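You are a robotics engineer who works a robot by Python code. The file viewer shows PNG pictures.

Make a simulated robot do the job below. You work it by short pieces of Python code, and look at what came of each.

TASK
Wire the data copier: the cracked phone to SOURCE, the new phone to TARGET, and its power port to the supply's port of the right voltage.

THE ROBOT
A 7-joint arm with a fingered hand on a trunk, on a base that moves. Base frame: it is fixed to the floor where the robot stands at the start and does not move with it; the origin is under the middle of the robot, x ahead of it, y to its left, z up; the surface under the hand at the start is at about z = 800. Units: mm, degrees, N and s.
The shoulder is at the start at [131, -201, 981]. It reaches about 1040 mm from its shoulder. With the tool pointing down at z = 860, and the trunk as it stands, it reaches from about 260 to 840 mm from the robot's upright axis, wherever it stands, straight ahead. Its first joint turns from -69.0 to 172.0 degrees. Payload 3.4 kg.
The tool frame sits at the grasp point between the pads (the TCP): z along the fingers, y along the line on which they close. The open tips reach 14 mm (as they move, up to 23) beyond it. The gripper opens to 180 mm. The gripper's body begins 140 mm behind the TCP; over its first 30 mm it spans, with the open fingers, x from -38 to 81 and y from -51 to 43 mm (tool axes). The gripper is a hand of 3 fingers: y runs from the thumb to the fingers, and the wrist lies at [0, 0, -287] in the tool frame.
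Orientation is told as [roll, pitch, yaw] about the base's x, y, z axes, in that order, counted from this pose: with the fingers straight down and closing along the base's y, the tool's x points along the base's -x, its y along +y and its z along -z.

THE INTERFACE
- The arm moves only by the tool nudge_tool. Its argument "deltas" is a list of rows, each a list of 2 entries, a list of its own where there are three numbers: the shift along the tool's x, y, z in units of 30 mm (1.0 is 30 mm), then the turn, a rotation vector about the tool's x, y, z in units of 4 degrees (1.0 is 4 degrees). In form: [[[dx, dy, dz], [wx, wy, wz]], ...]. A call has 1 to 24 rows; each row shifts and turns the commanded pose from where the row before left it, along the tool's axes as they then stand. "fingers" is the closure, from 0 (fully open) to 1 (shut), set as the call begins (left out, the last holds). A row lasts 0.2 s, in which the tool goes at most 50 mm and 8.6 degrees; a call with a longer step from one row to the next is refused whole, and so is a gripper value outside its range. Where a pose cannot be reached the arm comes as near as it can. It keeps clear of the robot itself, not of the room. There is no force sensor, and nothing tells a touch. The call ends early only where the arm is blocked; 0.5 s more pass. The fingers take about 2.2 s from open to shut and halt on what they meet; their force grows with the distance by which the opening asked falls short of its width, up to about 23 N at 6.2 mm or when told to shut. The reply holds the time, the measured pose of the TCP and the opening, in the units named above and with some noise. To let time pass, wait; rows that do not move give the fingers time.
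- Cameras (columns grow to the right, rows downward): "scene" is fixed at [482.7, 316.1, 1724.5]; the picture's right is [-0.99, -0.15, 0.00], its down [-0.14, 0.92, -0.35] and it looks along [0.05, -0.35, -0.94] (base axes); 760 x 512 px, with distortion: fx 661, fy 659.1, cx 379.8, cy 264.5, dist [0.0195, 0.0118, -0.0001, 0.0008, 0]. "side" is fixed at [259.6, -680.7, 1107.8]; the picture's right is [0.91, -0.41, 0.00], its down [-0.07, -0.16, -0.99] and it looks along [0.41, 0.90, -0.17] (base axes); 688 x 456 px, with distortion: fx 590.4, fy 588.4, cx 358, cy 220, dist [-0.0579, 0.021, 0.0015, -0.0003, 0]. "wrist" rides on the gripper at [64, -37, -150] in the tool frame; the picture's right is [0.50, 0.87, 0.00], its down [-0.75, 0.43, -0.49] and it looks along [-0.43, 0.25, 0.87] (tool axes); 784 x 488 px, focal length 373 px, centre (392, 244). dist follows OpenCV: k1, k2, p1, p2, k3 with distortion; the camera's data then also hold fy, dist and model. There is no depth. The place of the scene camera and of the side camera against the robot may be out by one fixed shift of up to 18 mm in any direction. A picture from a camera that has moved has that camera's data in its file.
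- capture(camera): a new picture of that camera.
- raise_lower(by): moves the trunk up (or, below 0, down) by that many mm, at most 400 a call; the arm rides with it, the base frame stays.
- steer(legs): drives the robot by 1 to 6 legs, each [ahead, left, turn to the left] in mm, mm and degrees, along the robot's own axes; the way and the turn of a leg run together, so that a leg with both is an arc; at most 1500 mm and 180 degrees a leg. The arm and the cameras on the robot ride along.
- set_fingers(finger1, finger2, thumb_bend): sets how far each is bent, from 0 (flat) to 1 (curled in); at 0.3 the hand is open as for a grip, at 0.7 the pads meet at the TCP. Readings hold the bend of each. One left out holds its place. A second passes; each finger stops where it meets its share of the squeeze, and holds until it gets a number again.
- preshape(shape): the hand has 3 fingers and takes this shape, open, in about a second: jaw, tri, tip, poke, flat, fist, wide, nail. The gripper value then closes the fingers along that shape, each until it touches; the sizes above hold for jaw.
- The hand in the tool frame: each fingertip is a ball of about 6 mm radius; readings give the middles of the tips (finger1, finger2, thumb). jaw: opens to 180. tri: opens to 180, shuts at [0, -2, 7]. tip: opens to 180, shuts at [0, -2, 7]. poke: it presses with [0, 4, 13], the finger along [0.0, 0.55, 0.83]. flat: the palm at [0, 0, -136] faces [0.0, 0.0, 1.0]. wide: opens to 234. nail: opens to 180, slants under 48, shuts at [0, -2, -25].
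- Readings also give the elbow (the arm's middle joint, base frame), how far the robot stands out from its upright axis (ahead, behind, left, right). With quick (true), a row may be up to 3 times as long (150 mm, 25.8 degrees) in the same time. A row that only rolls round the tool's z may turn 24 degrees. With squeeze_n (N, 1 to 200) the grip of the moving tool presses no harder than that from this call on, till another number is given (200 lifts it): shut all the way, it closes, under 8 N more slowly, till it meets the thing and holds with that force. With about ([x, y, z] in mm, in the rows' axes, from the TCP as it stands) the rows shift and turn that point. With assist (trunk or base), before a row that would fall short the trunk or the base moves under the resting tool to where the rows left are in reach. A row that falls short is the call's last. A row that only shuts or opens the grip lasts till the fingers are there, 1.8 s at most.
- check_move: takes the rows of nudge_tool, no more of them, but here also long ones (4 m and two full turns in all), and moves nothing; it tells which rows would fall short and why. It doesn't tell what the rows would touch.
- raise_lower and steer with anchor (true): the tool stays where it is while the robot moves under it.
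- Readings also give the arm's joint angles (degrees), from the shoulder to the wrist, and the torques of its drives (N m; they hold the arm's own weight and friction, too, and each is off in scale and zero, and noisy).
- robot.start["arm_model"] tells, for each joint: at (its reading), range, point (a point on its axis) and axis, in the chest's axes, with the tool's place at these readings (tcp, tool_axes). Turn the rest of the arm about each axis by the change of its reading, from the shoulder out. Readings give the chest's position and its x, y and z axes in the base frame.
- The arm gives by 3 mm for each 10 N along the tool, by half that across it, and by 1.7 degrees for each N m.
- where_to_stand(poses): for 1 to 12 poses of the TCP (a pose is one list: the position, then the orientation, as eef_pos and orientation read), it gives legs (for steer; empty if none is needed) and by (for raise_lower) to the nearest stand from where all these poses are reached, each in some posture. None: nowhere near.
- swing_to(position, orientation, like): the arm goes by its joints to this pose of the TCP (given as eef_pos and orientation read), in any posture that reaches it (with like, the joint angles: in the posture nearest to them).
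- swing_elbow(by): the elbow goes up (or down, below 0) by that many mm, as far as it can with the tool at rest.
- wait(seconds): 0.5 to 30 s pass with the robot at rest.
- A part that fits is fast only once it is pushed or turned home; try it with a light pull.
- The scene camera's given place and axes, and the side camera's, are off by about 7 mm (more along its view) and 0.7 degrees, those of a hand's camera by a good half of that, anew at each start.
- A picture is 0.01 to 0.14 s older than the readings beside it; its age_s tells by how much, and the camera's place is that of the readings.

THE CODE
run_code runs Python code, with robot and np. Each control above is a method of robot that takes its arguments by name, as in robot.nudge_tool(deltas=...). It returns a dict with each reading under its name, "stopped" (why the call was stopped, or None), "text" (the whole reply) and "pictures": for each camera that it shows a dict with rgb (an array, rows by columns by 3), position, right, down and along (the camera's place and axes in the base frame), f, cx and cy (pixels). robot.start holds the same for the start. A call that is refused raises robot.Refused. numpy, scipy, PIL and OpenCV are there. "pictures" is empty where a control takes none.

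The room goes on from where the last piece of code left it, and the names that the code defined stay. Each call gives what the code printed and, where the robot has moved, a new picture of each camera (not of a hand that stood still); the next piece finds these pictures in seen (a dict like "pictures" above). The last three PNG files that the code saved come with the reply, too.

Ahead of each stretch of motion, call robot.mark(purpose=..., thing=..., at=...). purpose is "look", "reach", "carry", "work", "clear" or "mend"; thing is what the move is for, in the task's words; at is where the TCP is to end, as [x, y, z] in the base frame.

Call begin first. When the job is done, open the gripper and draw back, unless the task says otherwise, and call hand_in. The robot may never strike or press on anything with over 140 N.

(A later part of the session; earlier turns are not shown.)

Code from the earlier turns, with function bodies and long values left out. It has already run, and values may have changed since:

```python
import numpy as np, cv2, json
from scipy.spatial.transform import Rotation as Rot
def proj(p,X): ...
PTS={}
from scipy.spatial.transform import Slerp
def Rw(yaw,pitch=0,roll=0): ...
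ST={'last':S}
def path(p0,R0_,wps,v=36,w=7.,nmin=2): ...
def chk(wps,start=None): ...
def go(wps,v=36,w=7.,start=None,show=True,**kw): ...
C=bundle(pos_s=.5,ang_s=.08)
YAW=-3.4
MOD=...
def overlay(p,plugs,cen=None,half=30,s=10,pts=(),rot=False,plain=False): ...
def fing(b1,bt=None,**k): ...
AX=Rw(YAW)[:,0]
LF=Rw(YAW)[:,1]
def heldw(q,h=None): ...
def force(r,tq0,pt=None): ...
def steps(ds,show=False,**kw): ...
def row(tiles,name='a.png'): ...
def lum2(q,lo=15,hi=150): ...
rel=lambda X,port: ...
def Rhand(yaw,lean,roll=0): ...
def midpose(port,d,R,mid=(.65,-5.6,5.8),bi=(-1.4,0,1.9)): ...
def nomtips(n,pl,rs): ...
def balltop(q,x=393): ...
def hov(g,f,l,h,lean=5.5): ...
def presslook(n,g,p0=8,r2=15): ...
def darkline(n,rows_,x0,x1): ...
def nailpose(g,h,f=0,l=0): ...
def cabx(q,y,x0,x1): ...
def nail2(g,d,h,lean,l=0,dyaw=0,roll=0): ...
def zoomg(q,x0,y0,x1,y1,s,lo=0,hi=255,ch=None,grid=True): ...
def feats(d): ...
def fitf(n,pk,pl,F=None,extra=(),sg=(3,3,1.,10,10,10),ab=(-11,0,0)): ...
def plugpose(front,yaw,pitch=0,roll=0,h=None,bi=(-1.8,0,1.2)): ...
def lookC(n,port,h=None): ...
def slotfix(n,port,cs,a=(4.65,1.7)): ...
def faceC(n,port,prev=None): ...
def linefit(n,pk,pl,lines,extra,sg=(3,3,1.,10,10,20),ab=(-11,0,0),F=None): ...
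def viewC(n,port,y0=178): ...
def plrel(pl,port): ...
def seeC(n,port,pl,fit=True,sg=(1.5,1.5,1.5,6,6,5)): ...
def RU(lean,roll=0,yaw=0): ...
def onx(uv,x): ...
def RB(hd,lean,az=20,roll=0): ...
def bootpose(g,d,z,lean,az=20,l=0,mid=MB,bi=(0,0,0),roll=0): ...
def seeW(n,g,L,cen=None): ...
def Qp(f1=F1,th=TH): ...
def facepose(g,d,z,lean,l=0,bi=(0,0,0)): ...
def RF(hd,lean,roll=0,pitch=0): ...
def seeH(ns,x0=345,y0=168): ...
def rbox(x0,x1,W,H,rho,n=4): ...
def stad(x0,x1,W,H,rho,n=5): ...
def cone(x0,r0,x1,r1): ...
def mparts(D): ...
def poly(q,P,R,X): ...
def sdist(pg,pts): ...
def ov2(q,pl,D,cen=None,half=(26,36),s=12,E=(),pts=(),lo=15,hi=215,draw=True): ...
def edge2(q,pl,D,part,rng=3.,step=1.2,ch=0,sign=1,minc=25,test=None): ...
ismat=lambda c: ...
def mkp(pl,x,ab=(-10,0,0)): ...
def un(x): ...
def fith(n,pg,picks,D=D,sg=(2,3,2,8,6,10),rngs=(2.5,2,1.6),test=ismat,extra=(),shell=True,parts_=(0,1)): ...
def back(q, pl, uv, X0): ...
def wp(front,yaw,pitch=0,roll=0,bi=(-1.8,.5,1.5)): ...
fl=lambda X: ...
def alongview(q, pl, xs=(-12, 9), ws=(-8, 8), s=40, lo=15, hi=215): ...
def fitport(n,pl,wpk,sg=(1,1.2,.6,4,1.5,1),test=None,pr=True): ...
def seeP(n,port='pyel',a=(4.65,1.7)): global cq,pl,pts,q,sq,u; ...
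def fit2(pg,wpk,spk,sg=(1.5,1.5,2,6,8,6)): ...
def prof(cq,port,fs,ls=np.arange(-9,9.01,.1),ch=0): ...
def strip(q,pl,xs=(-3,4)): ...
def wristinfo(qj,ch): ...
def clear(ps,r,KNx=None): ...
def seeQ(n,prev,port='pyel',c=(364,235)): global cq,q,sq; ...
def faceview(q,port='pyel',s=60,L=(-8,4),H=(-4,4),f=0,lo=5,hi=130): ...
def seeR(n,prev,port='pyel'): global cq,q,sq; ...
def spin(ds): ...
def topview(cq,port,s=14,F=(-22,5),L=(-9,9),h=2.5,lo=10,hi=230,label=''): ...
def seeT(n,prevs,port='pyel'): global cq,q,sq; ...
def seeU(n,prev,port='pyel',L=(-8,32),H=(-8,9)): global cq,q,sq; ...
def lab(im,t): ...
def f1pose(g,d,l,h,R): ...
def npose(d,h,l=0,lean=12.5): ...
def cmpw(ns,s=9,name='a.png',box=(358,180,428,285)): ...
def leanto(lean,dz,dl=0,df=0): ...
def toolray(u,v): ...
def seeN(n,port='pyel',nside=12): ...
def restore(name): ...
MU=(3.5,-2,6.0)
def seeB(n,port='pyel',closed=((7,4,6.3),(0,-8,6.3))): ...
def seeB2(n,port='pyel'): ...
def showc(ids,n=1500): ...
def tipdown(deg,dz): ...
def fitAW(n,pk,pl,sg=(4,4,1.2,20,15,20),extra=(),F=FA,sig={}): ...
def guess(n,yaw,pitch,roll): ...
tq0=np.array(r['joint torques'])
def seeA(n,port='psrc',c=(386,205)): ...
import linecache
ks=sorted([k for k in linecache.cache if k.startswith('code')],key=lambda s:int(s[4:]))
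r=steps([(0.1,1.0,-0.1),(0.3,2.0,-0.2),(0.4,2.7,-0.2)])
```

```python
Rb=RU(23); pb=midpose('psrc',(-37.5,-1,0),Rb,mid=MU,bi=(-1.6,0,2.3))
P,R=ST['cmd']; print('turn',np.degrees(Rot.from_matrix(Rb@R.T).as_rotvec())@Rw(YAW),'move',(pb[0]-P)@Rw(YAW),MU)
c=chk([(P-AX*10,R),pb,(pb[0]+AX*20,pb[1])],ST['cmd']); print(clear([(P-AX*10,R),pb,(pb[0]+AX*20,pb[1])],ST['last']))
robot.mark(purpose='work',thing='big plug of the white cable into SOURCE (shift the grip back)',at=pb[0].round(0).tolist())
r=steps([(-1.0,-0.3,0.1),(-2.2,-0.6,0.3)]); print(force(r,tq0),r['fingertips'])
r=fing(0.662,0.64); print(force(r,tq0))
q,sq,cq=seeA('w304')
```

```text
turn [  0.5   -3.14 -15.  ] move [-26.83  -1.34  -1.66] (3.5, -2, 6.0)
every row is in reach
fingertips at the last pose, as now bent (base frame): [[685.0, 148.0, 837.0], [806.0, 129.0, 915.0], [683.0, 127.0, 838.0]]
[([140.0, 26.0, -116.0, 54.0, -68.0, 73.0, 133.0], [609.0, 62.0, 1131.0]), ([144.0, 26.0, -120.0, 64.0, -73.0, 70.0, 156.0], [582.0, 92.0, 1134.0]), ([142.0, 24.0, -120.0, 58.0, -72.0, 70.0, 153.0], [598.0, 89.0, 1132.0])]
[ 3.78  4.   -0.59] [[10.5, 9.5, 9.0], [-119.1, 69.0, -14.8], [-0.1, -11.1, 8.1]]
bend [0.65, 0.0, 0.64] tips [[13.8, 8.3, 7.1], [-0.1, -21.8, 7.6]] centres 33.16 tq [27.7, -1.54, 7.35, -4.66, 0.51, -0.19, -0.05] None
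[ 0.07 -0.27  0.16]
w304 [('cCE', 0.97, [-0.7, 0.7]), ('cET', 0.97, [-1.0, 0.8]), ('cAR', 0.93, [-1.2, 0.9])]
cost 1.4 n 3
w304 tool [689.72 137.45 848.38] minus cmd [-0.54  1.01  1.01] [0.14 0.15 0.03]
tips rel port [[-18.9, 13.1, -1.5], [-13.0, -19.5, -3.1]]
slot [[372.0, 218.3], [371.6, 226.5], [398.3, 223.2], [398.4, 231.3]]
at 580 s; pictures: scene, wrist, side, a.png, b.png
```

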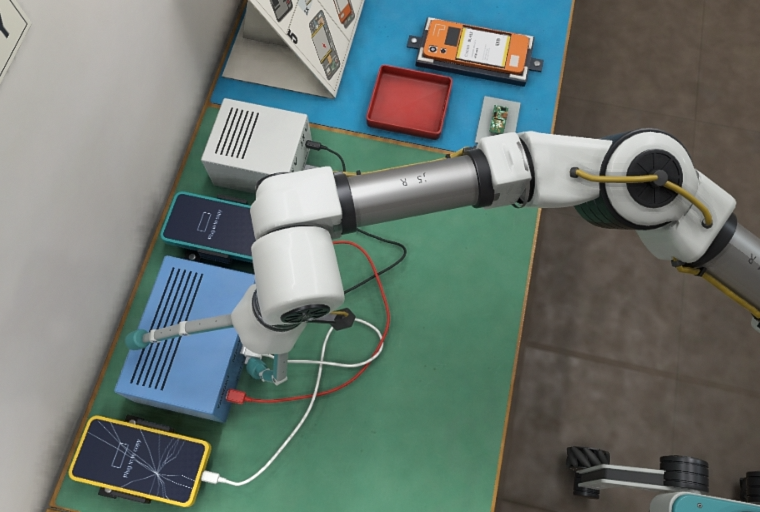

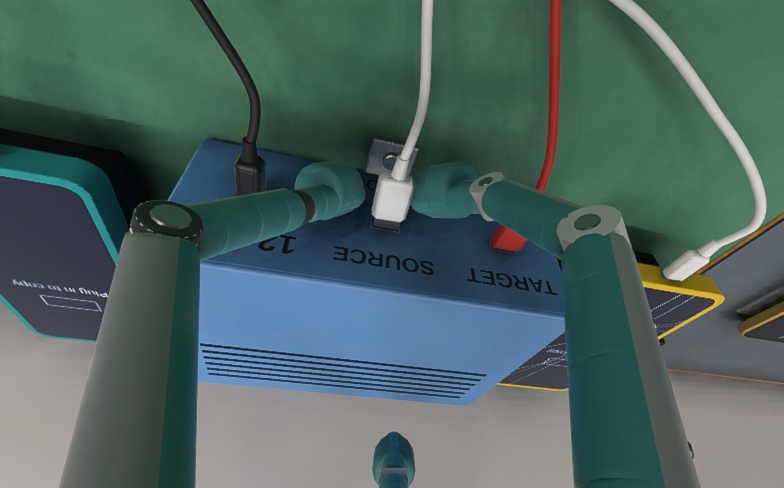

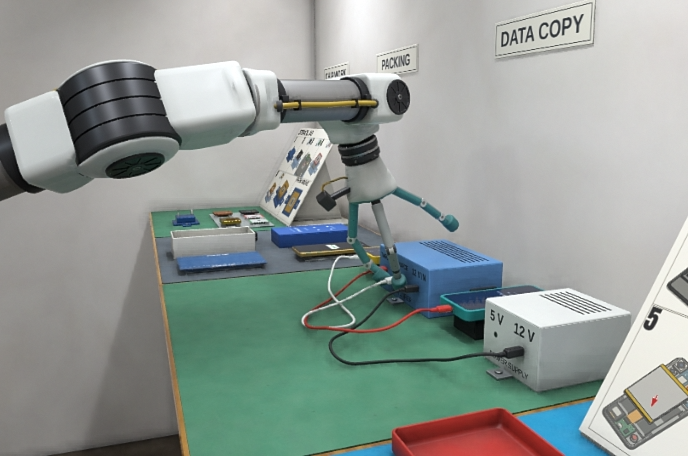

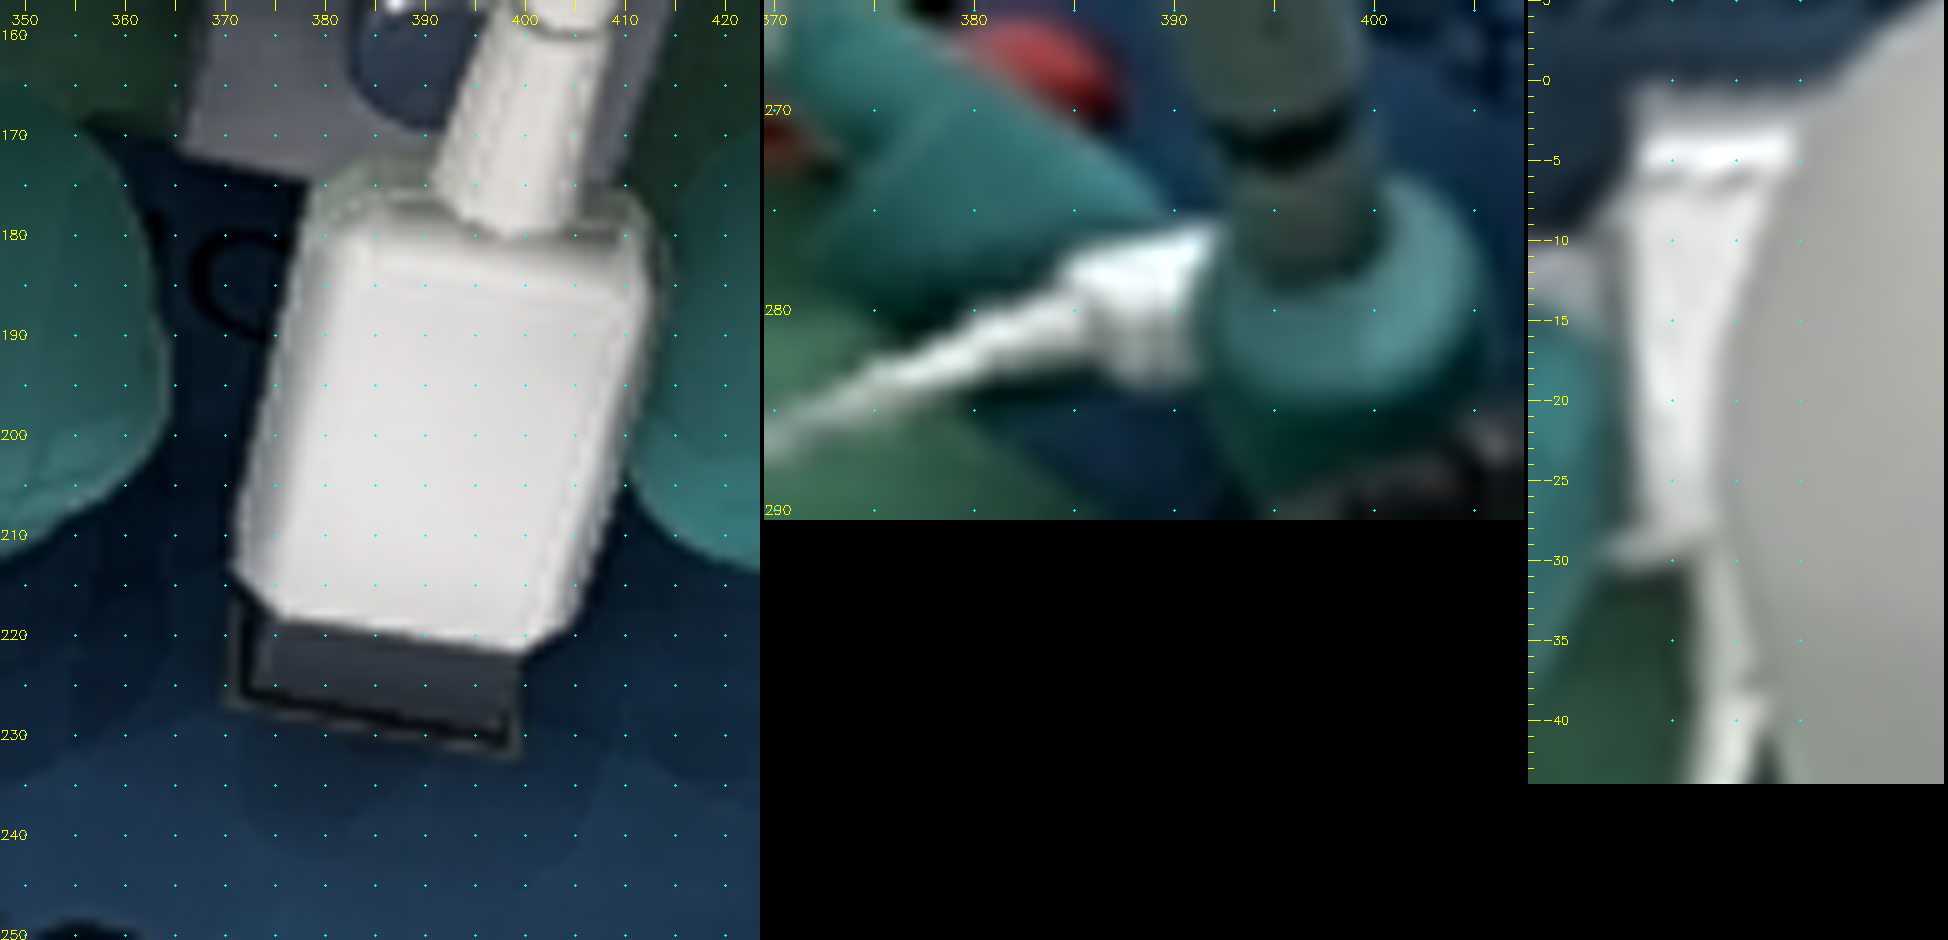

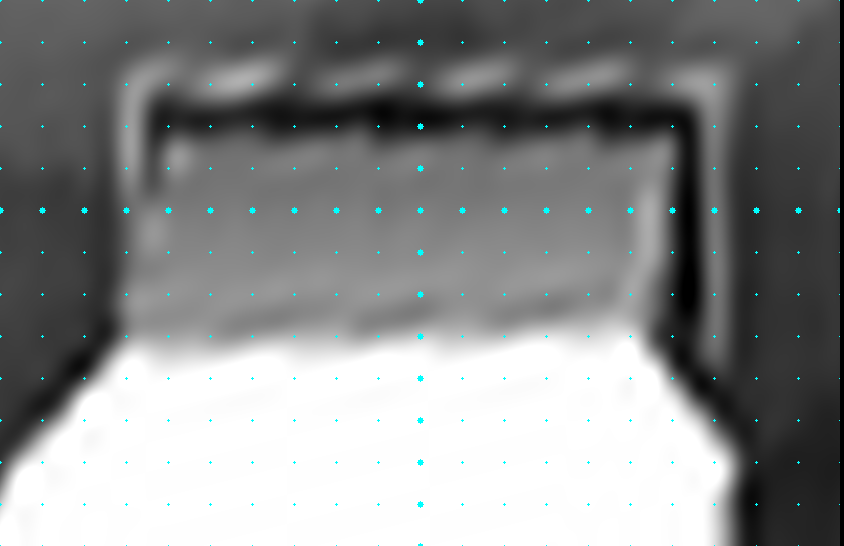

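```python
pl0=(PTS['psrc']-AX*6.3,Rw(YAW,-3,0),MOD['A'])
pk={'fR':(376.5,218.0),'fL':(400.3,221.6),'rR':(383.8,182.3),'rL':(410.3,185.8),'b':(402.2,157.0)}
h=fitAW('w304',pk,pl0,sg=(1.5,.7,.5,6,8,4))
pl=heldw(C['w304'],h)
rel=lambda X,port:((np.array(X)-PTS[port])@Rw(YAW)).round(1)
print('front',rel(pl[0],'psrc'),'rear',rel(pl[0]-pl[1][:,0]*22,'psrc'))
row([overlay(q,[pl],cen=(392,195),half=(36,48),s=9),overlay(sq,[pl],half=(22,16),s=18),overlay(cq,[pl],half=(18,16),s=14)])
Rb=RU(23); pb=midpose('psrc',(-37,-1,-0.8),Rb,mid=MU,bi=(-1.2,0,1.8))
P,R=ST['cmd']; sl=Slerp([0,1],Rot.from_matrix([R,Rb]))
wps=[(P-AX*5+LF*2.6,R),(P-AX*14+LF*2.2,sl(.45).as_matrix()),pb]
tp=np.array([[13.8,8.3,7.1],[-0.1,-21.8,7.6]])
for p_,R_ in path(P,R,wps,5,3.5): print(rel(p_+np.array([-.8,.5,1.3])+tp@R_.T,'psrc').tolist())
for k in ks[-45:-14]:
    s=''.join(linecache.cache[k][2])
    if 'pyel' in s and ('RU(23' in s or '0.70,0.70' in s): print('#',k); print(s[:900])
```

```text
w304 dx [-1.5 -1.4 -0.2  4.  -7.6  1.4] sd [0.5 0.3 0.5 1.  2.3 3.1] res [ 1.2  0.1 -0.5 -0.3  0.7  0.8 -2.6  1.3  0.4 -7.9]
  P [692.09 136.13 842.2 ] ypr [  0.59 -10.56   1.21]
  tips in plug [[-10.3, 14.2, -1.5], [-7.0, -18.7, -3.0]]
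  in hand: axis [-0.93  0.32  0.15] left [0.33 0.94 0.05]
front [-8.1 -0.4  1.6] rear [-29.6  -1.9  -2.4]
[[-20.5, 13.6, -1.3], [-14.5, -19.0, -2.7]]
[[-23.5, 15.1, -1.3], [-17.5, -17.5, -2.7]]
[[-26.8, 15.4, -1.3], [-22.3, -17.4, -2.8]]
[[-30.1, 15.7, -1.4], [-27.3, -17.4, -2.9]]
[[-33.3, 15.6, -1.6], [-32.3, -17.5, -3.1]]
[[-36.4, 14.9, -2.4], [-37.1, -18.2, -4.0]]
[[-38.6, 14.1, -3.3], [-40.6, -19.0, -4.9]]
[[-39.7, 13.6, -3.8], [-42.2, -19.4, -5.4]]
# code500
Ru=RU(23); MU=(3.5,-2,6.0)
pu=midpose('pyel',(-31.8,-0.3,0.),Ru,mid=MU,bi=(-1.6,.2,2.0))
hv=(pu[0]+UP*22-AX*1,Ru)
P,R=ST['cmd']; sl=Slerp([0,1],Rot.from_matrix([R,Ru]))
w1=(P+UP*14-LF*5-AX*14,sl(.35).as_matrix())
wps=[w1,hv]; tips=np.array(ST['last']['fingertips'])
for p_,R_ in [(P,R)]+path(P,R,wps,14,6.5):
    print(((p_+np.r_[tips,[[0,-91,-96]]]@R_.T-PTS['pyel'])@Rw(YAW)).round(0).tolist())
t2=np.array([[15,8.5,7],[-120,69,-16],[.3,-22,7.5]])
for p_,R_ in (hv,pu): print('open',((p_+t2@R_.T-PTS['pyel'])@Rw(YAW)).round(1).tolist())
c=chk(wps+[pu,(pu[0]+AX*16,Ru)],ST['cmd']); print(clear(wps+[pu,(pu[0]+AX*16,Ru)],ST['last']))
at 580 s; pictures: a.png
```

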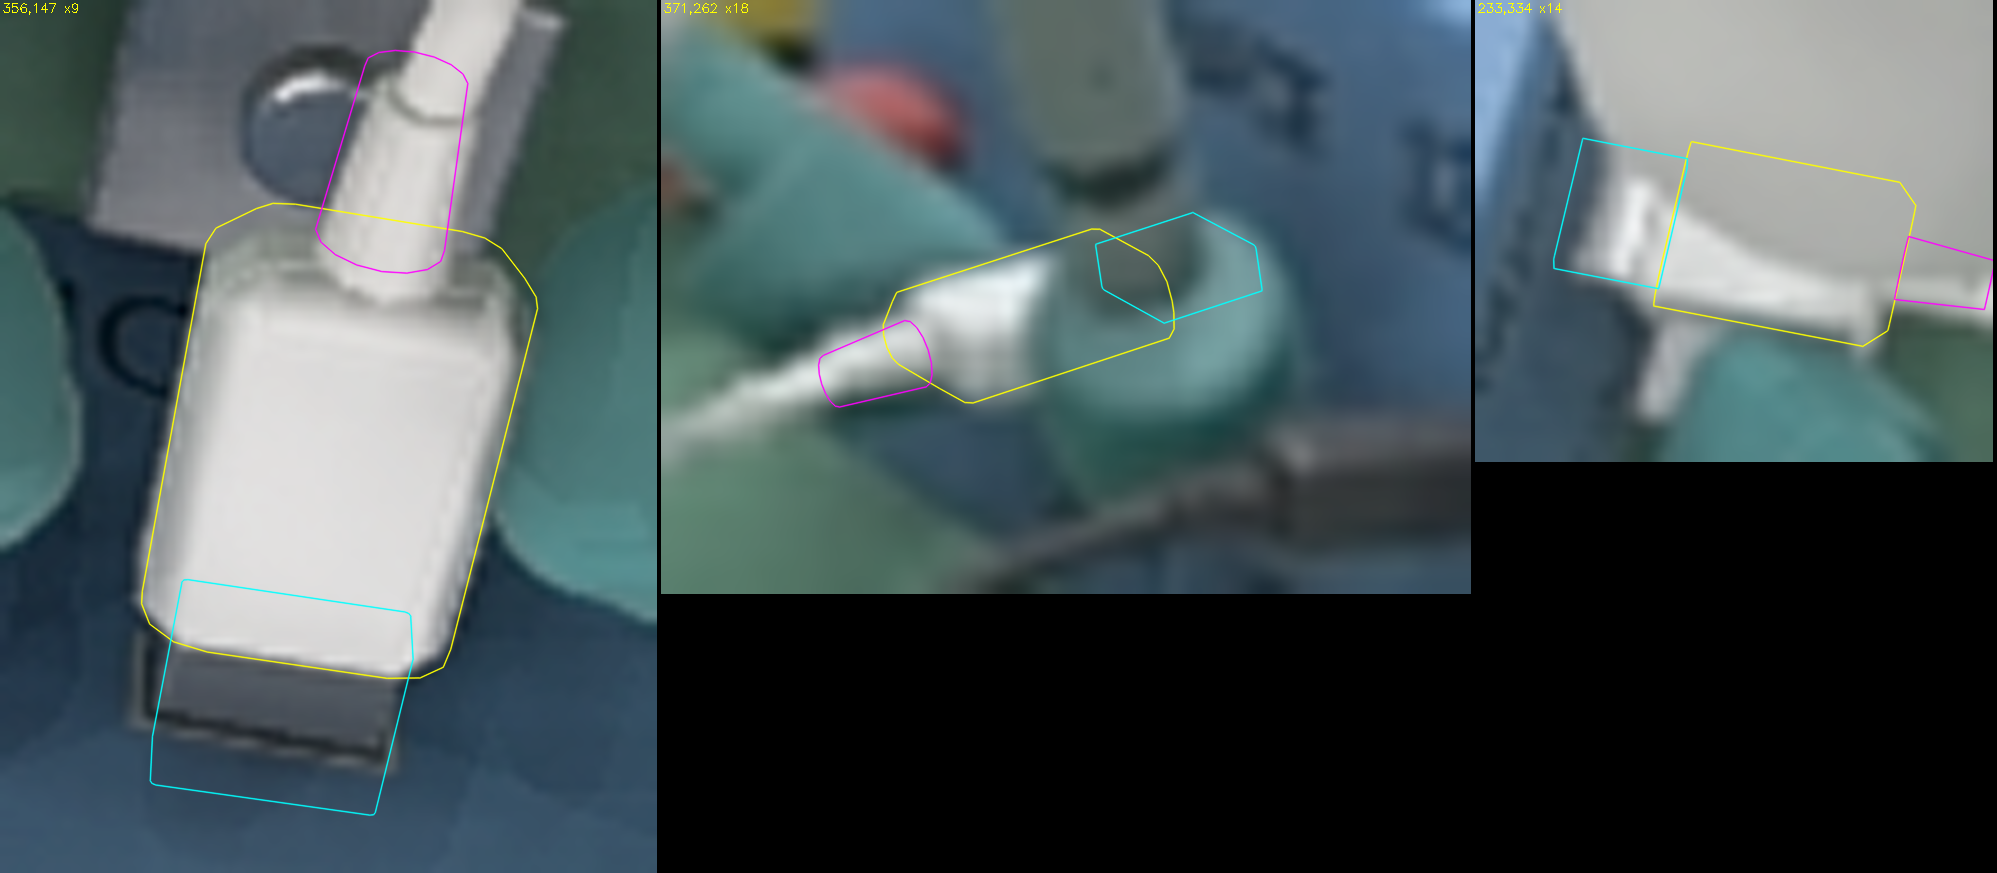

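```python
pb=midpose('psrc',(-36.3,-0.8,-1.4),Rb,mid=MU,bi=(-1.0,0.5,1.8))
wps=[(P-AX*5+LF*2.8,R),(P-AX*14+LF*2.6,sl(.45).as_matrix()),pb]
robot.mark(purpose='work',thing='big plug of the white cable into SOURCE (fingertips behind its shoulders)',at=pb[0].round(0).tolist())
r=go(wps,v=5,w=3.5,show=False); tq0=np.array(r['joint torques'])
q,sq,cq=seeB('w305','psrc')
row([topview(cq,'psrc',s=16,F=(-50,5),L=(-24,24))],'b.png')
```

```text
rows 8 err [-0.24 -1.    1.99] [0.52 0.22 0.1 ]
w305 [('cV', 0.98, [-0.6, 0.8]), ('c12', 0.98, [-0.8, 0.7]), ('cCE', 0.97, [-1.1, 0.9]), ('cET', 0.98, [-1.4, 1.1]), ('cAR', 0.94, [-1.6, 1.2])]
cost 4.4 n 5
w305 tool [664.94 137.15 846.19] minus cmd [-1.3   0.36  1.69] [0.41 0.29 0.17]
tips rel port [[-39.3, 11.6, -4.8], [-41.0, -18.5, -4.9]]
closed [[-36.6, 6.0, -1.7], [-36.5, -7.9, -1.8]]
slot [[385.4, 255.3], [385.4, 260.5], [402.9, 255.2], [403.1, 260.4]]
side proj of closed [[378.8, 279.9], [382.1, 282.1]] wrist [[407.7, 207.8], [377.1, 208.0]]
at 582 s; pictures: scene, wrist, side, a.png, b.png
```

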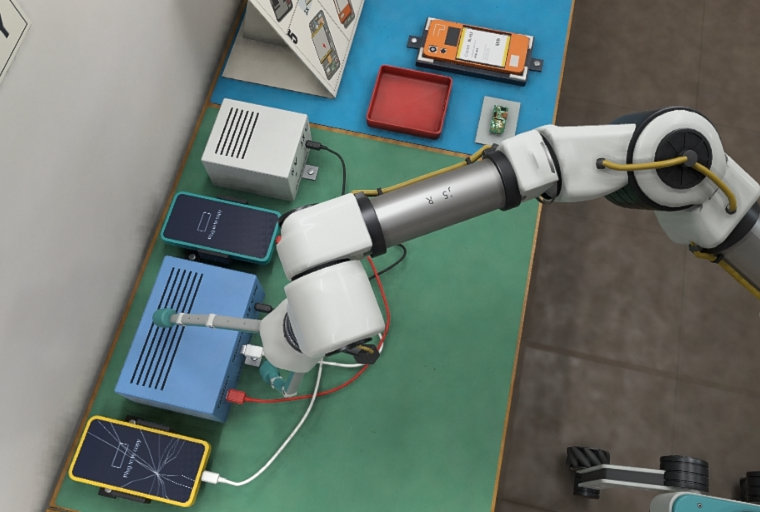

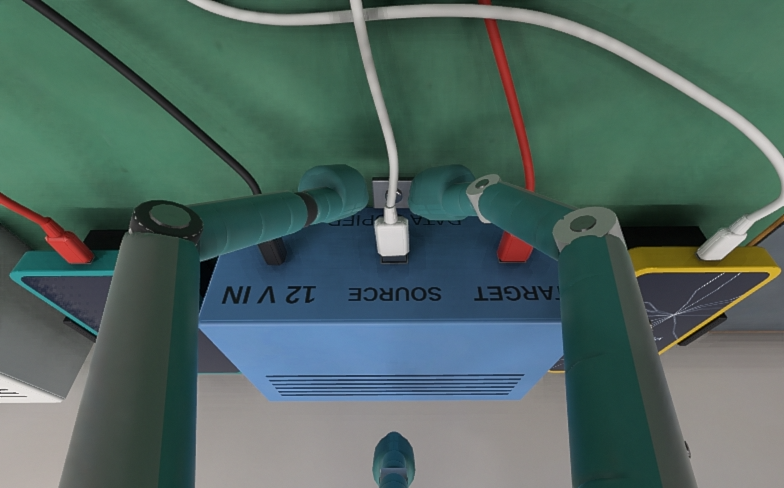

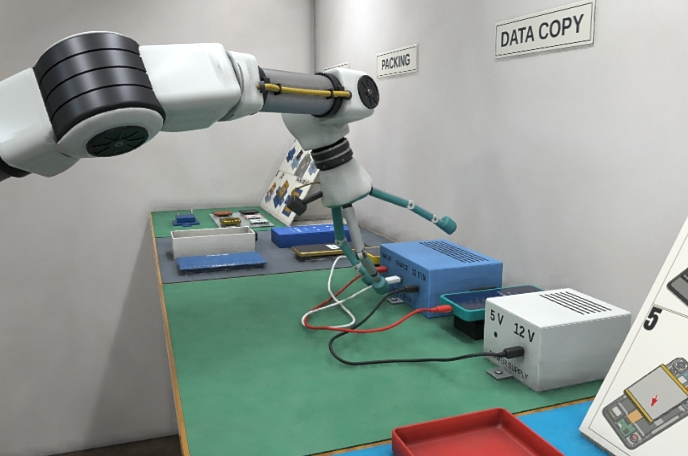

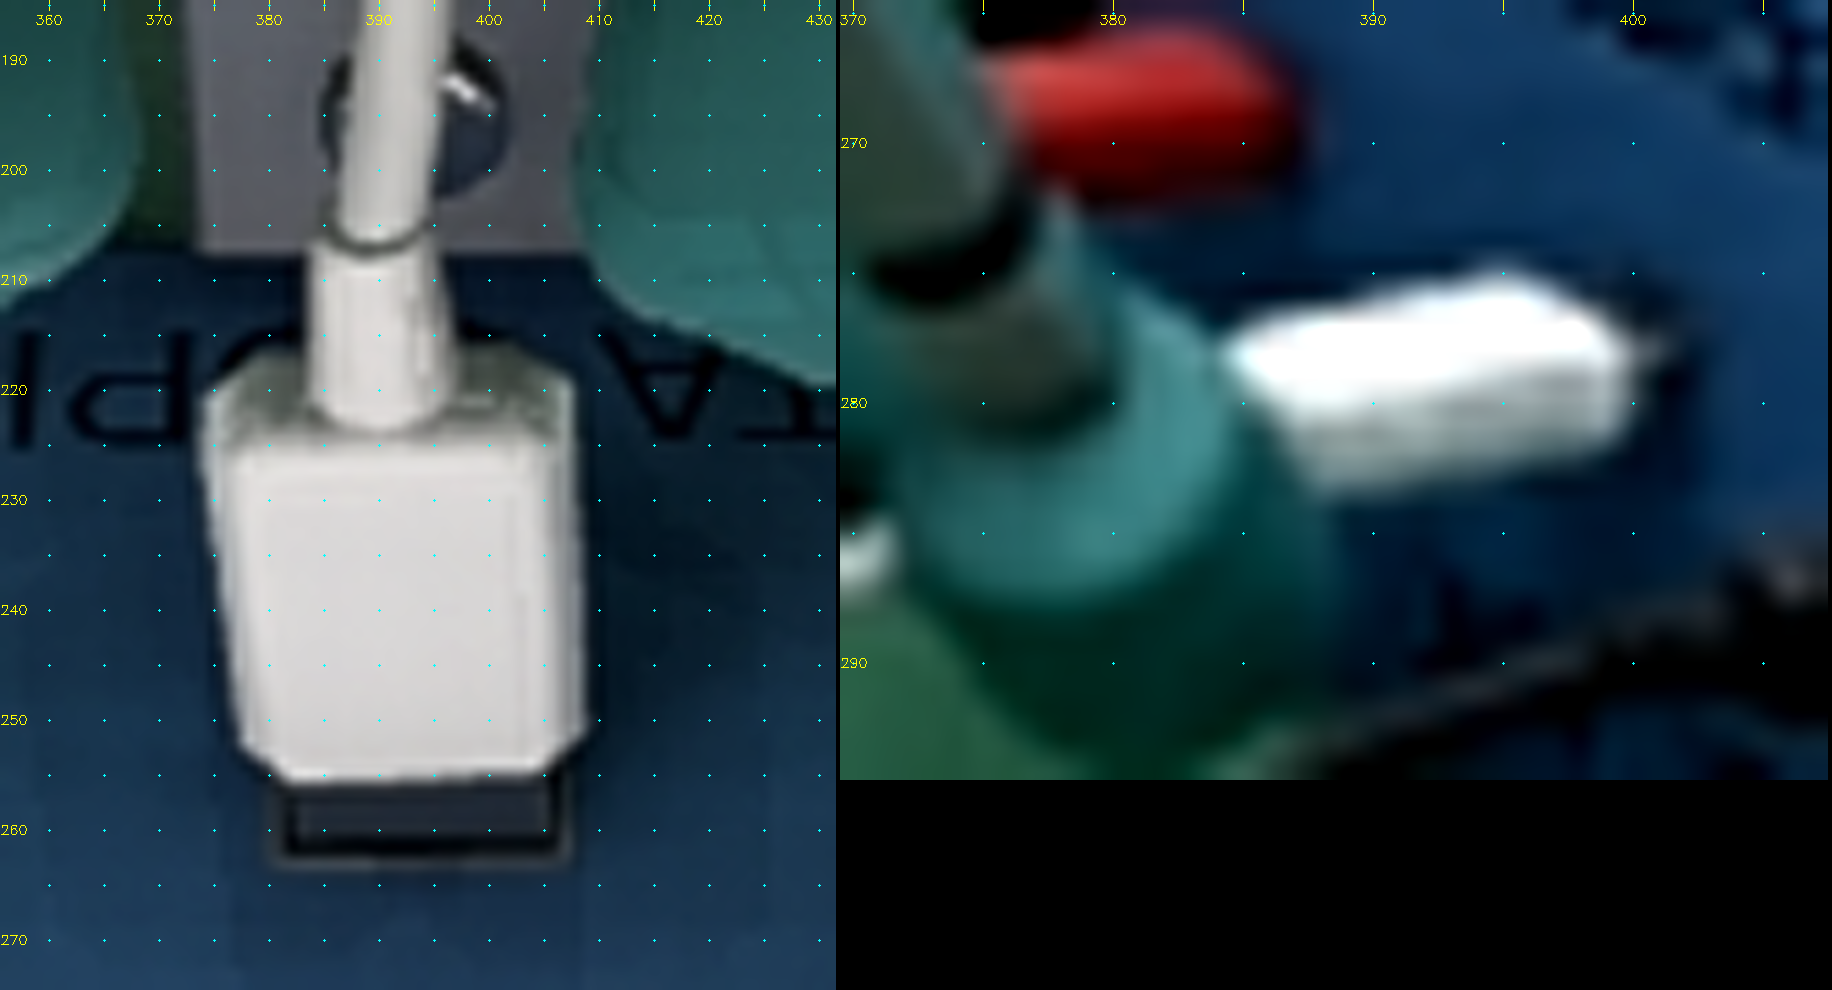

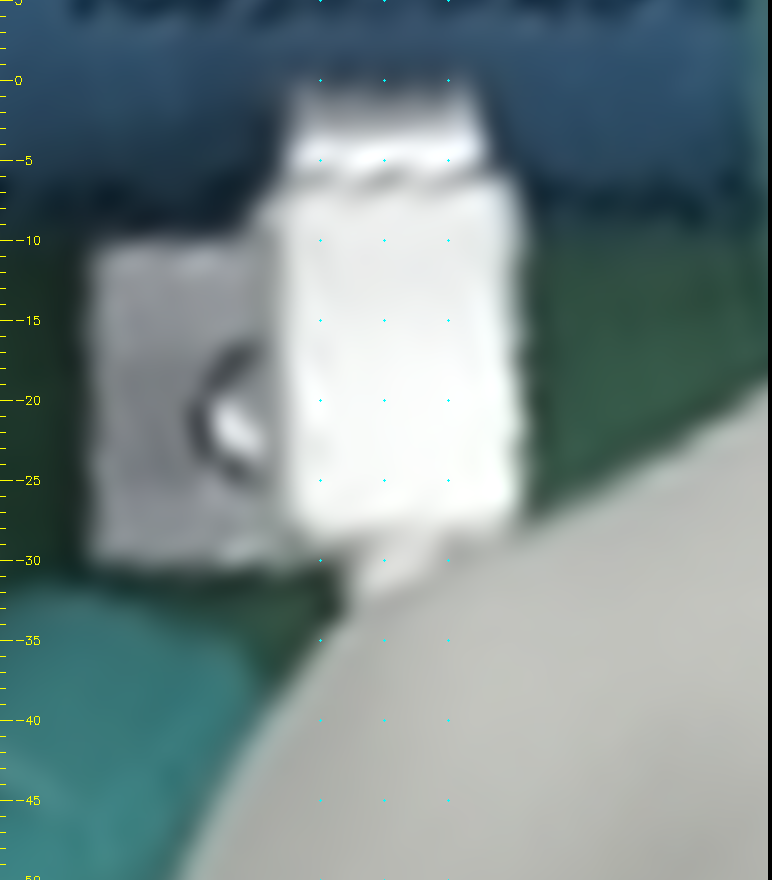

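```python
for d in [(-28.7,-8.9,-1.5),(-28.7,-8.9,2.5),(-28.7,-8.9,-5.5),(-6.5,-8,4),(-6.5,-8,-4),(0,-6,0)]: print(d,proj(sq,PTS['psrc']+Rw(YAW)@np.array(d))[0].round(1))
r=steps([(0.4,-0.8,0.4)])
r=fing(0.70,0.70); print(force(r,tq0))
q,sq,cq=seeB('w306','psrc')
row([topview(cq,'psrc',s=16,F=(-50,5),L=(-24,24))],'b.png')
```

```text
(-28.7, -8.9, -1.5) [386.9 281.6]
(-28.7, -8.9, 2.5) [386.9 279.2]
(-28.7, -8.9, -5.5) [386.9 284.1]
(-6.5, -8, 4) [399.4 276.9]
(-6.5, -8, -4) [399.4 281.7]
(0, -6, 0) [402.5 278.6]
bend [0.69, 0.0, 0.7] tips [[7.4, 6.1, 8.6], [-0.7, -6.0, 7.2]] centres 14.63 tq [26.45, -2.09, 8.38, -5.8, 0.25, -0.89, -0.05] None
[2.86 0.59 0.41]
w306 [('cV', 0.98, [-0.2, 1.0]), ('c12', 0.97, [-0.3, 1.0]), ('cCE', 0.98, [-0.7, 1.1]), ('cET', 0.97, [-1.0, 1.3])]
cost 3.3 n 4
w306 tool [664.35 136.28 846.76] minus cmd [-2.24  0.3   1.86] [0.47 0.29 0.15]
tips rel port [[-35.6, 7.2, -3.0], [-35.2, -7.4, -1.5]]
closed [[-37.1, 5.1, -1.2], [-37.0, -8.8, -1.3]]
slot [[387.2, 255.0], [387.1, 260.2], [404.6, 254.9], [404.7, 260.1]]
side proj of closed [[378.7, 279.7], [382.1, 282.0]] wrist [[407.7, 207.8], [377.1, 208.0]]
at 584 s; pictures: scene, wrist, side, a.png, b.png
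```

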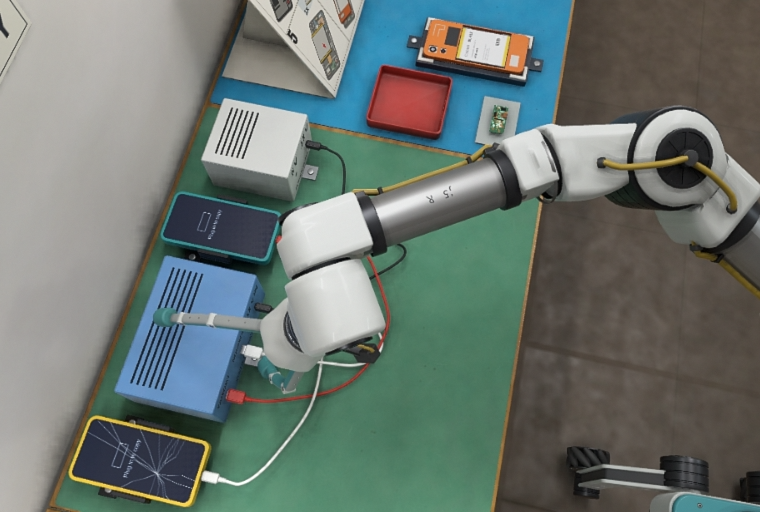

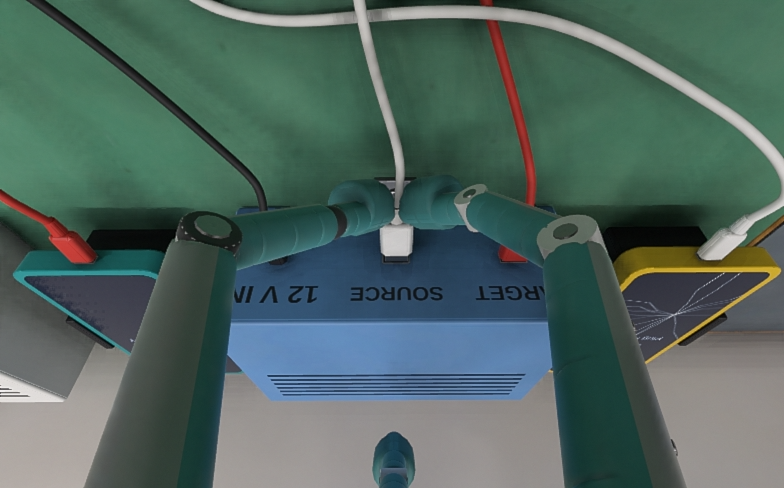

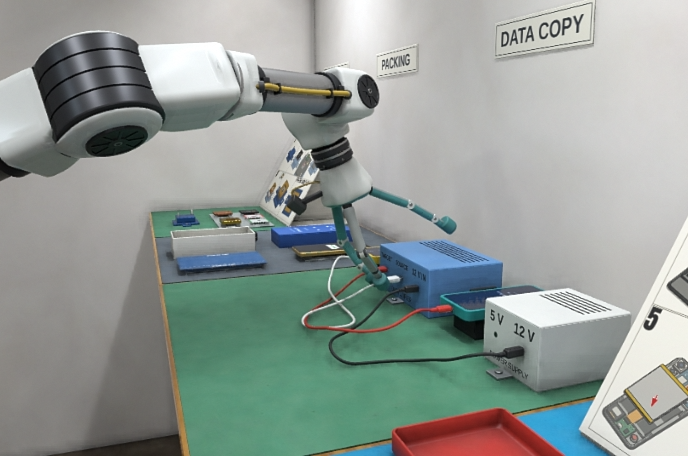

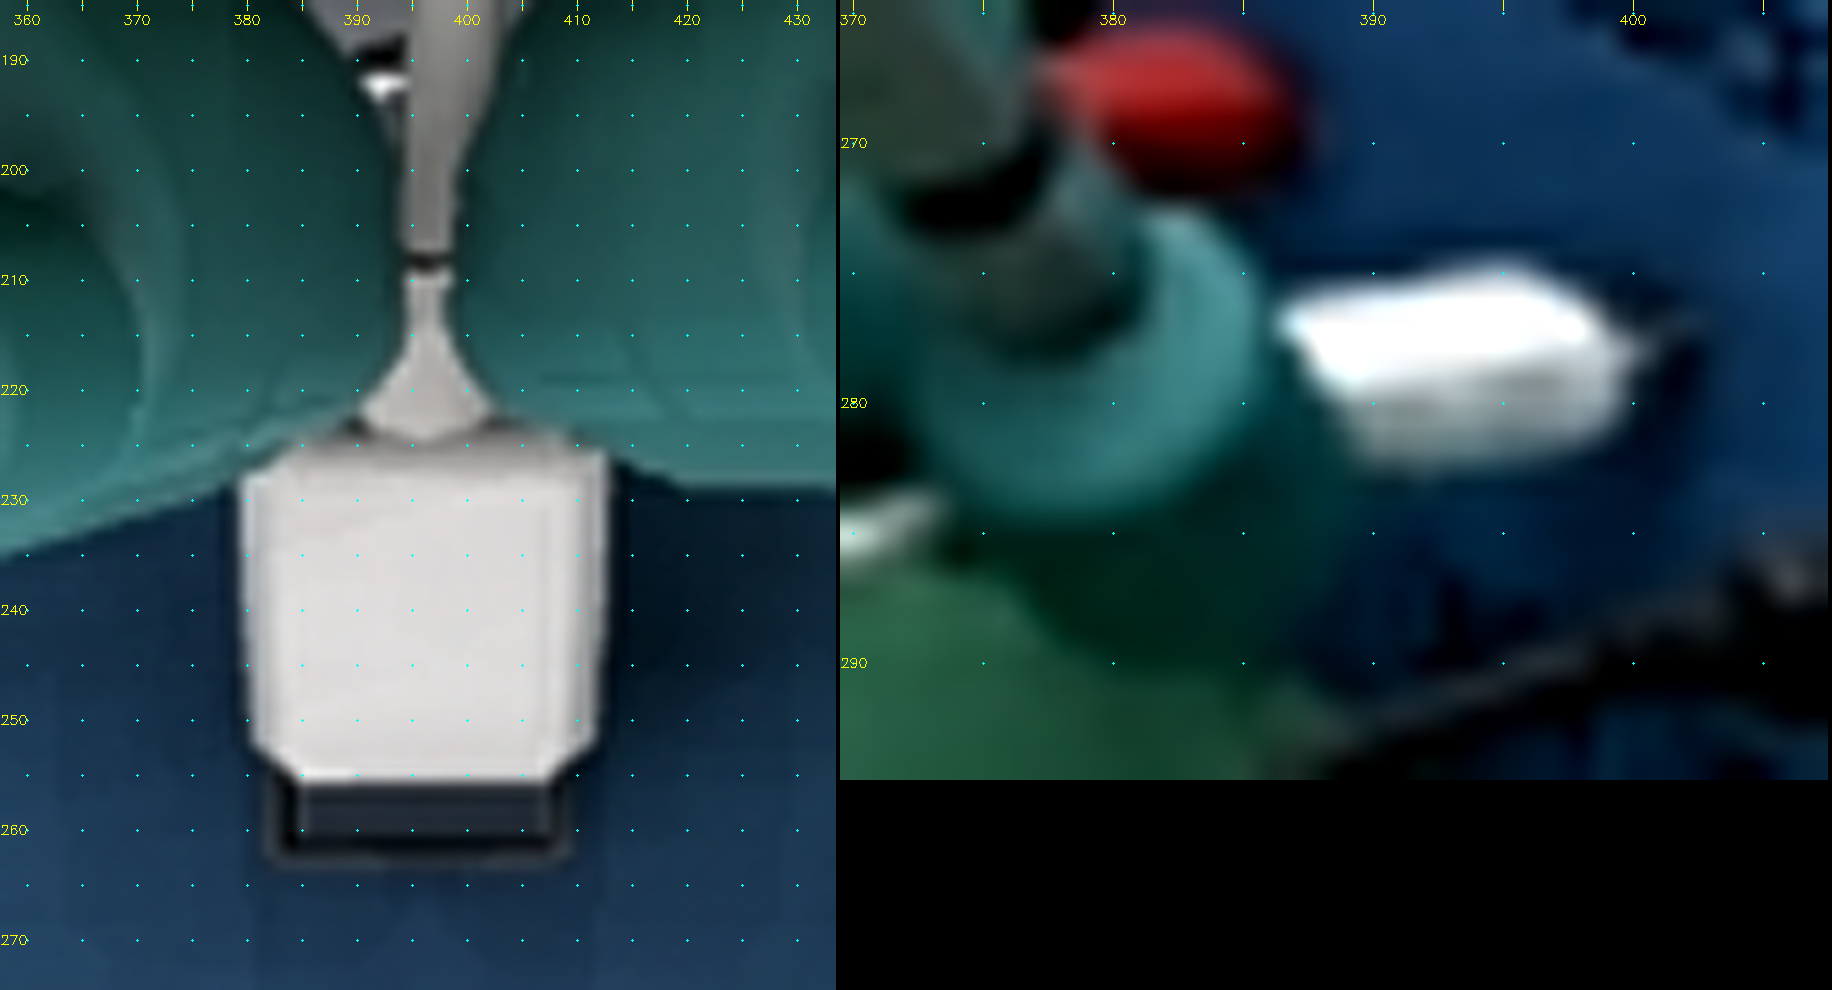

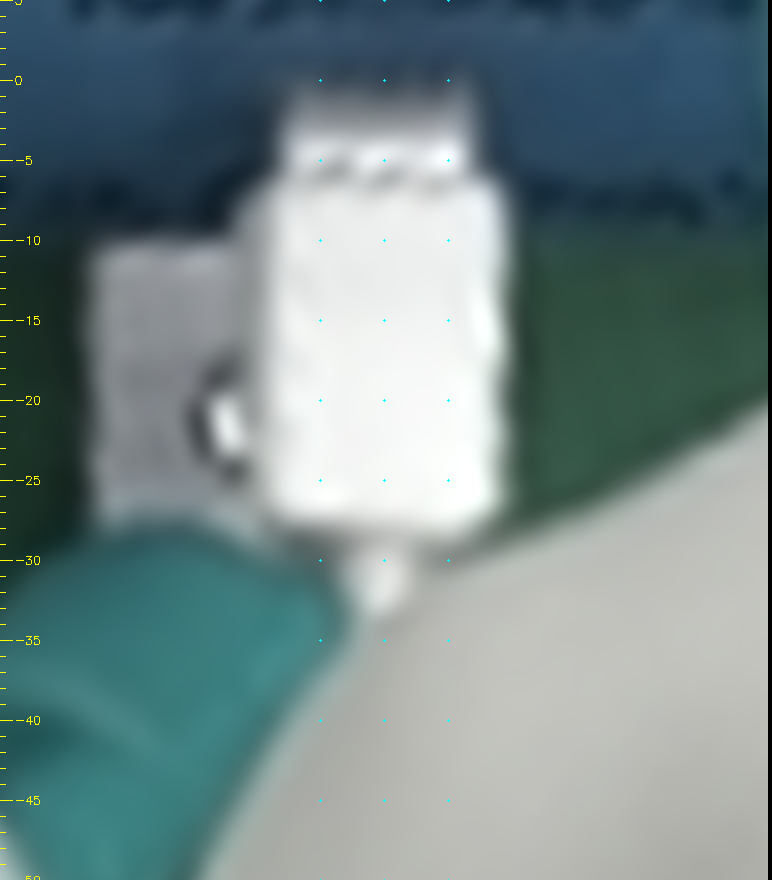

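```python
robot.mark(purpose='work',thing='big plug of the white cable into SOURCE',at=(ST['cmd'][0]+AX*13).round(0).tolist())
r=steps([(2,0,-0.1),(4.5,0,-0.3),(7.5,0,-0.5)]); print(force(r,tq0),r['fingertips'],r['bend'])
q,sq,cq=seeB('w307','psrc')
row([topview(cq,'psrc',s=16,F=(-44,5),L=(-20,20)),topview(cq,'ptgt',s=16,F=(-44,5),L=(-20,20))],'b.png')
```

```text
[9.16 0.2  0.54] [[8.1, 3.6, 8.2], [-119.1, 69.0, -14.8], [0.5, -9.9, 8.3]] [0.69, 0.0, 0.7]
w307 [('cV', 0.98, [0.7, 0.4]), ('c12', 0.98, [0.6, 0.4]), ('cCE', 0.98, [0.3, 0.5]), ('cET', 0.98, [-0.1, 0.6])]
cost 2.0 n 4
w307 tool [669.4  136.58 845.53] minus cmd [-4.68  1.05  1.12] [0.35 0.62 0.05]
tips rel port [[-32.4, 5.9, -4.6], [-32.5, -9.6, -4.8]]
closed [[-32.1, 5.7, -2.4], [-32.0, -8.2, -2.5]]
slot [[386.0, 251.6], [386.0, 256.9], [403.8, 251.5], [404.0, 256.8]]
side proj of closed [[381.4, 280.1], [384.8, 282.3]] wrist [[407.7, 207.8], [377.1, 208.0]]
at 585 s; pictures: scene, wrist, side, a.png, b.png
```

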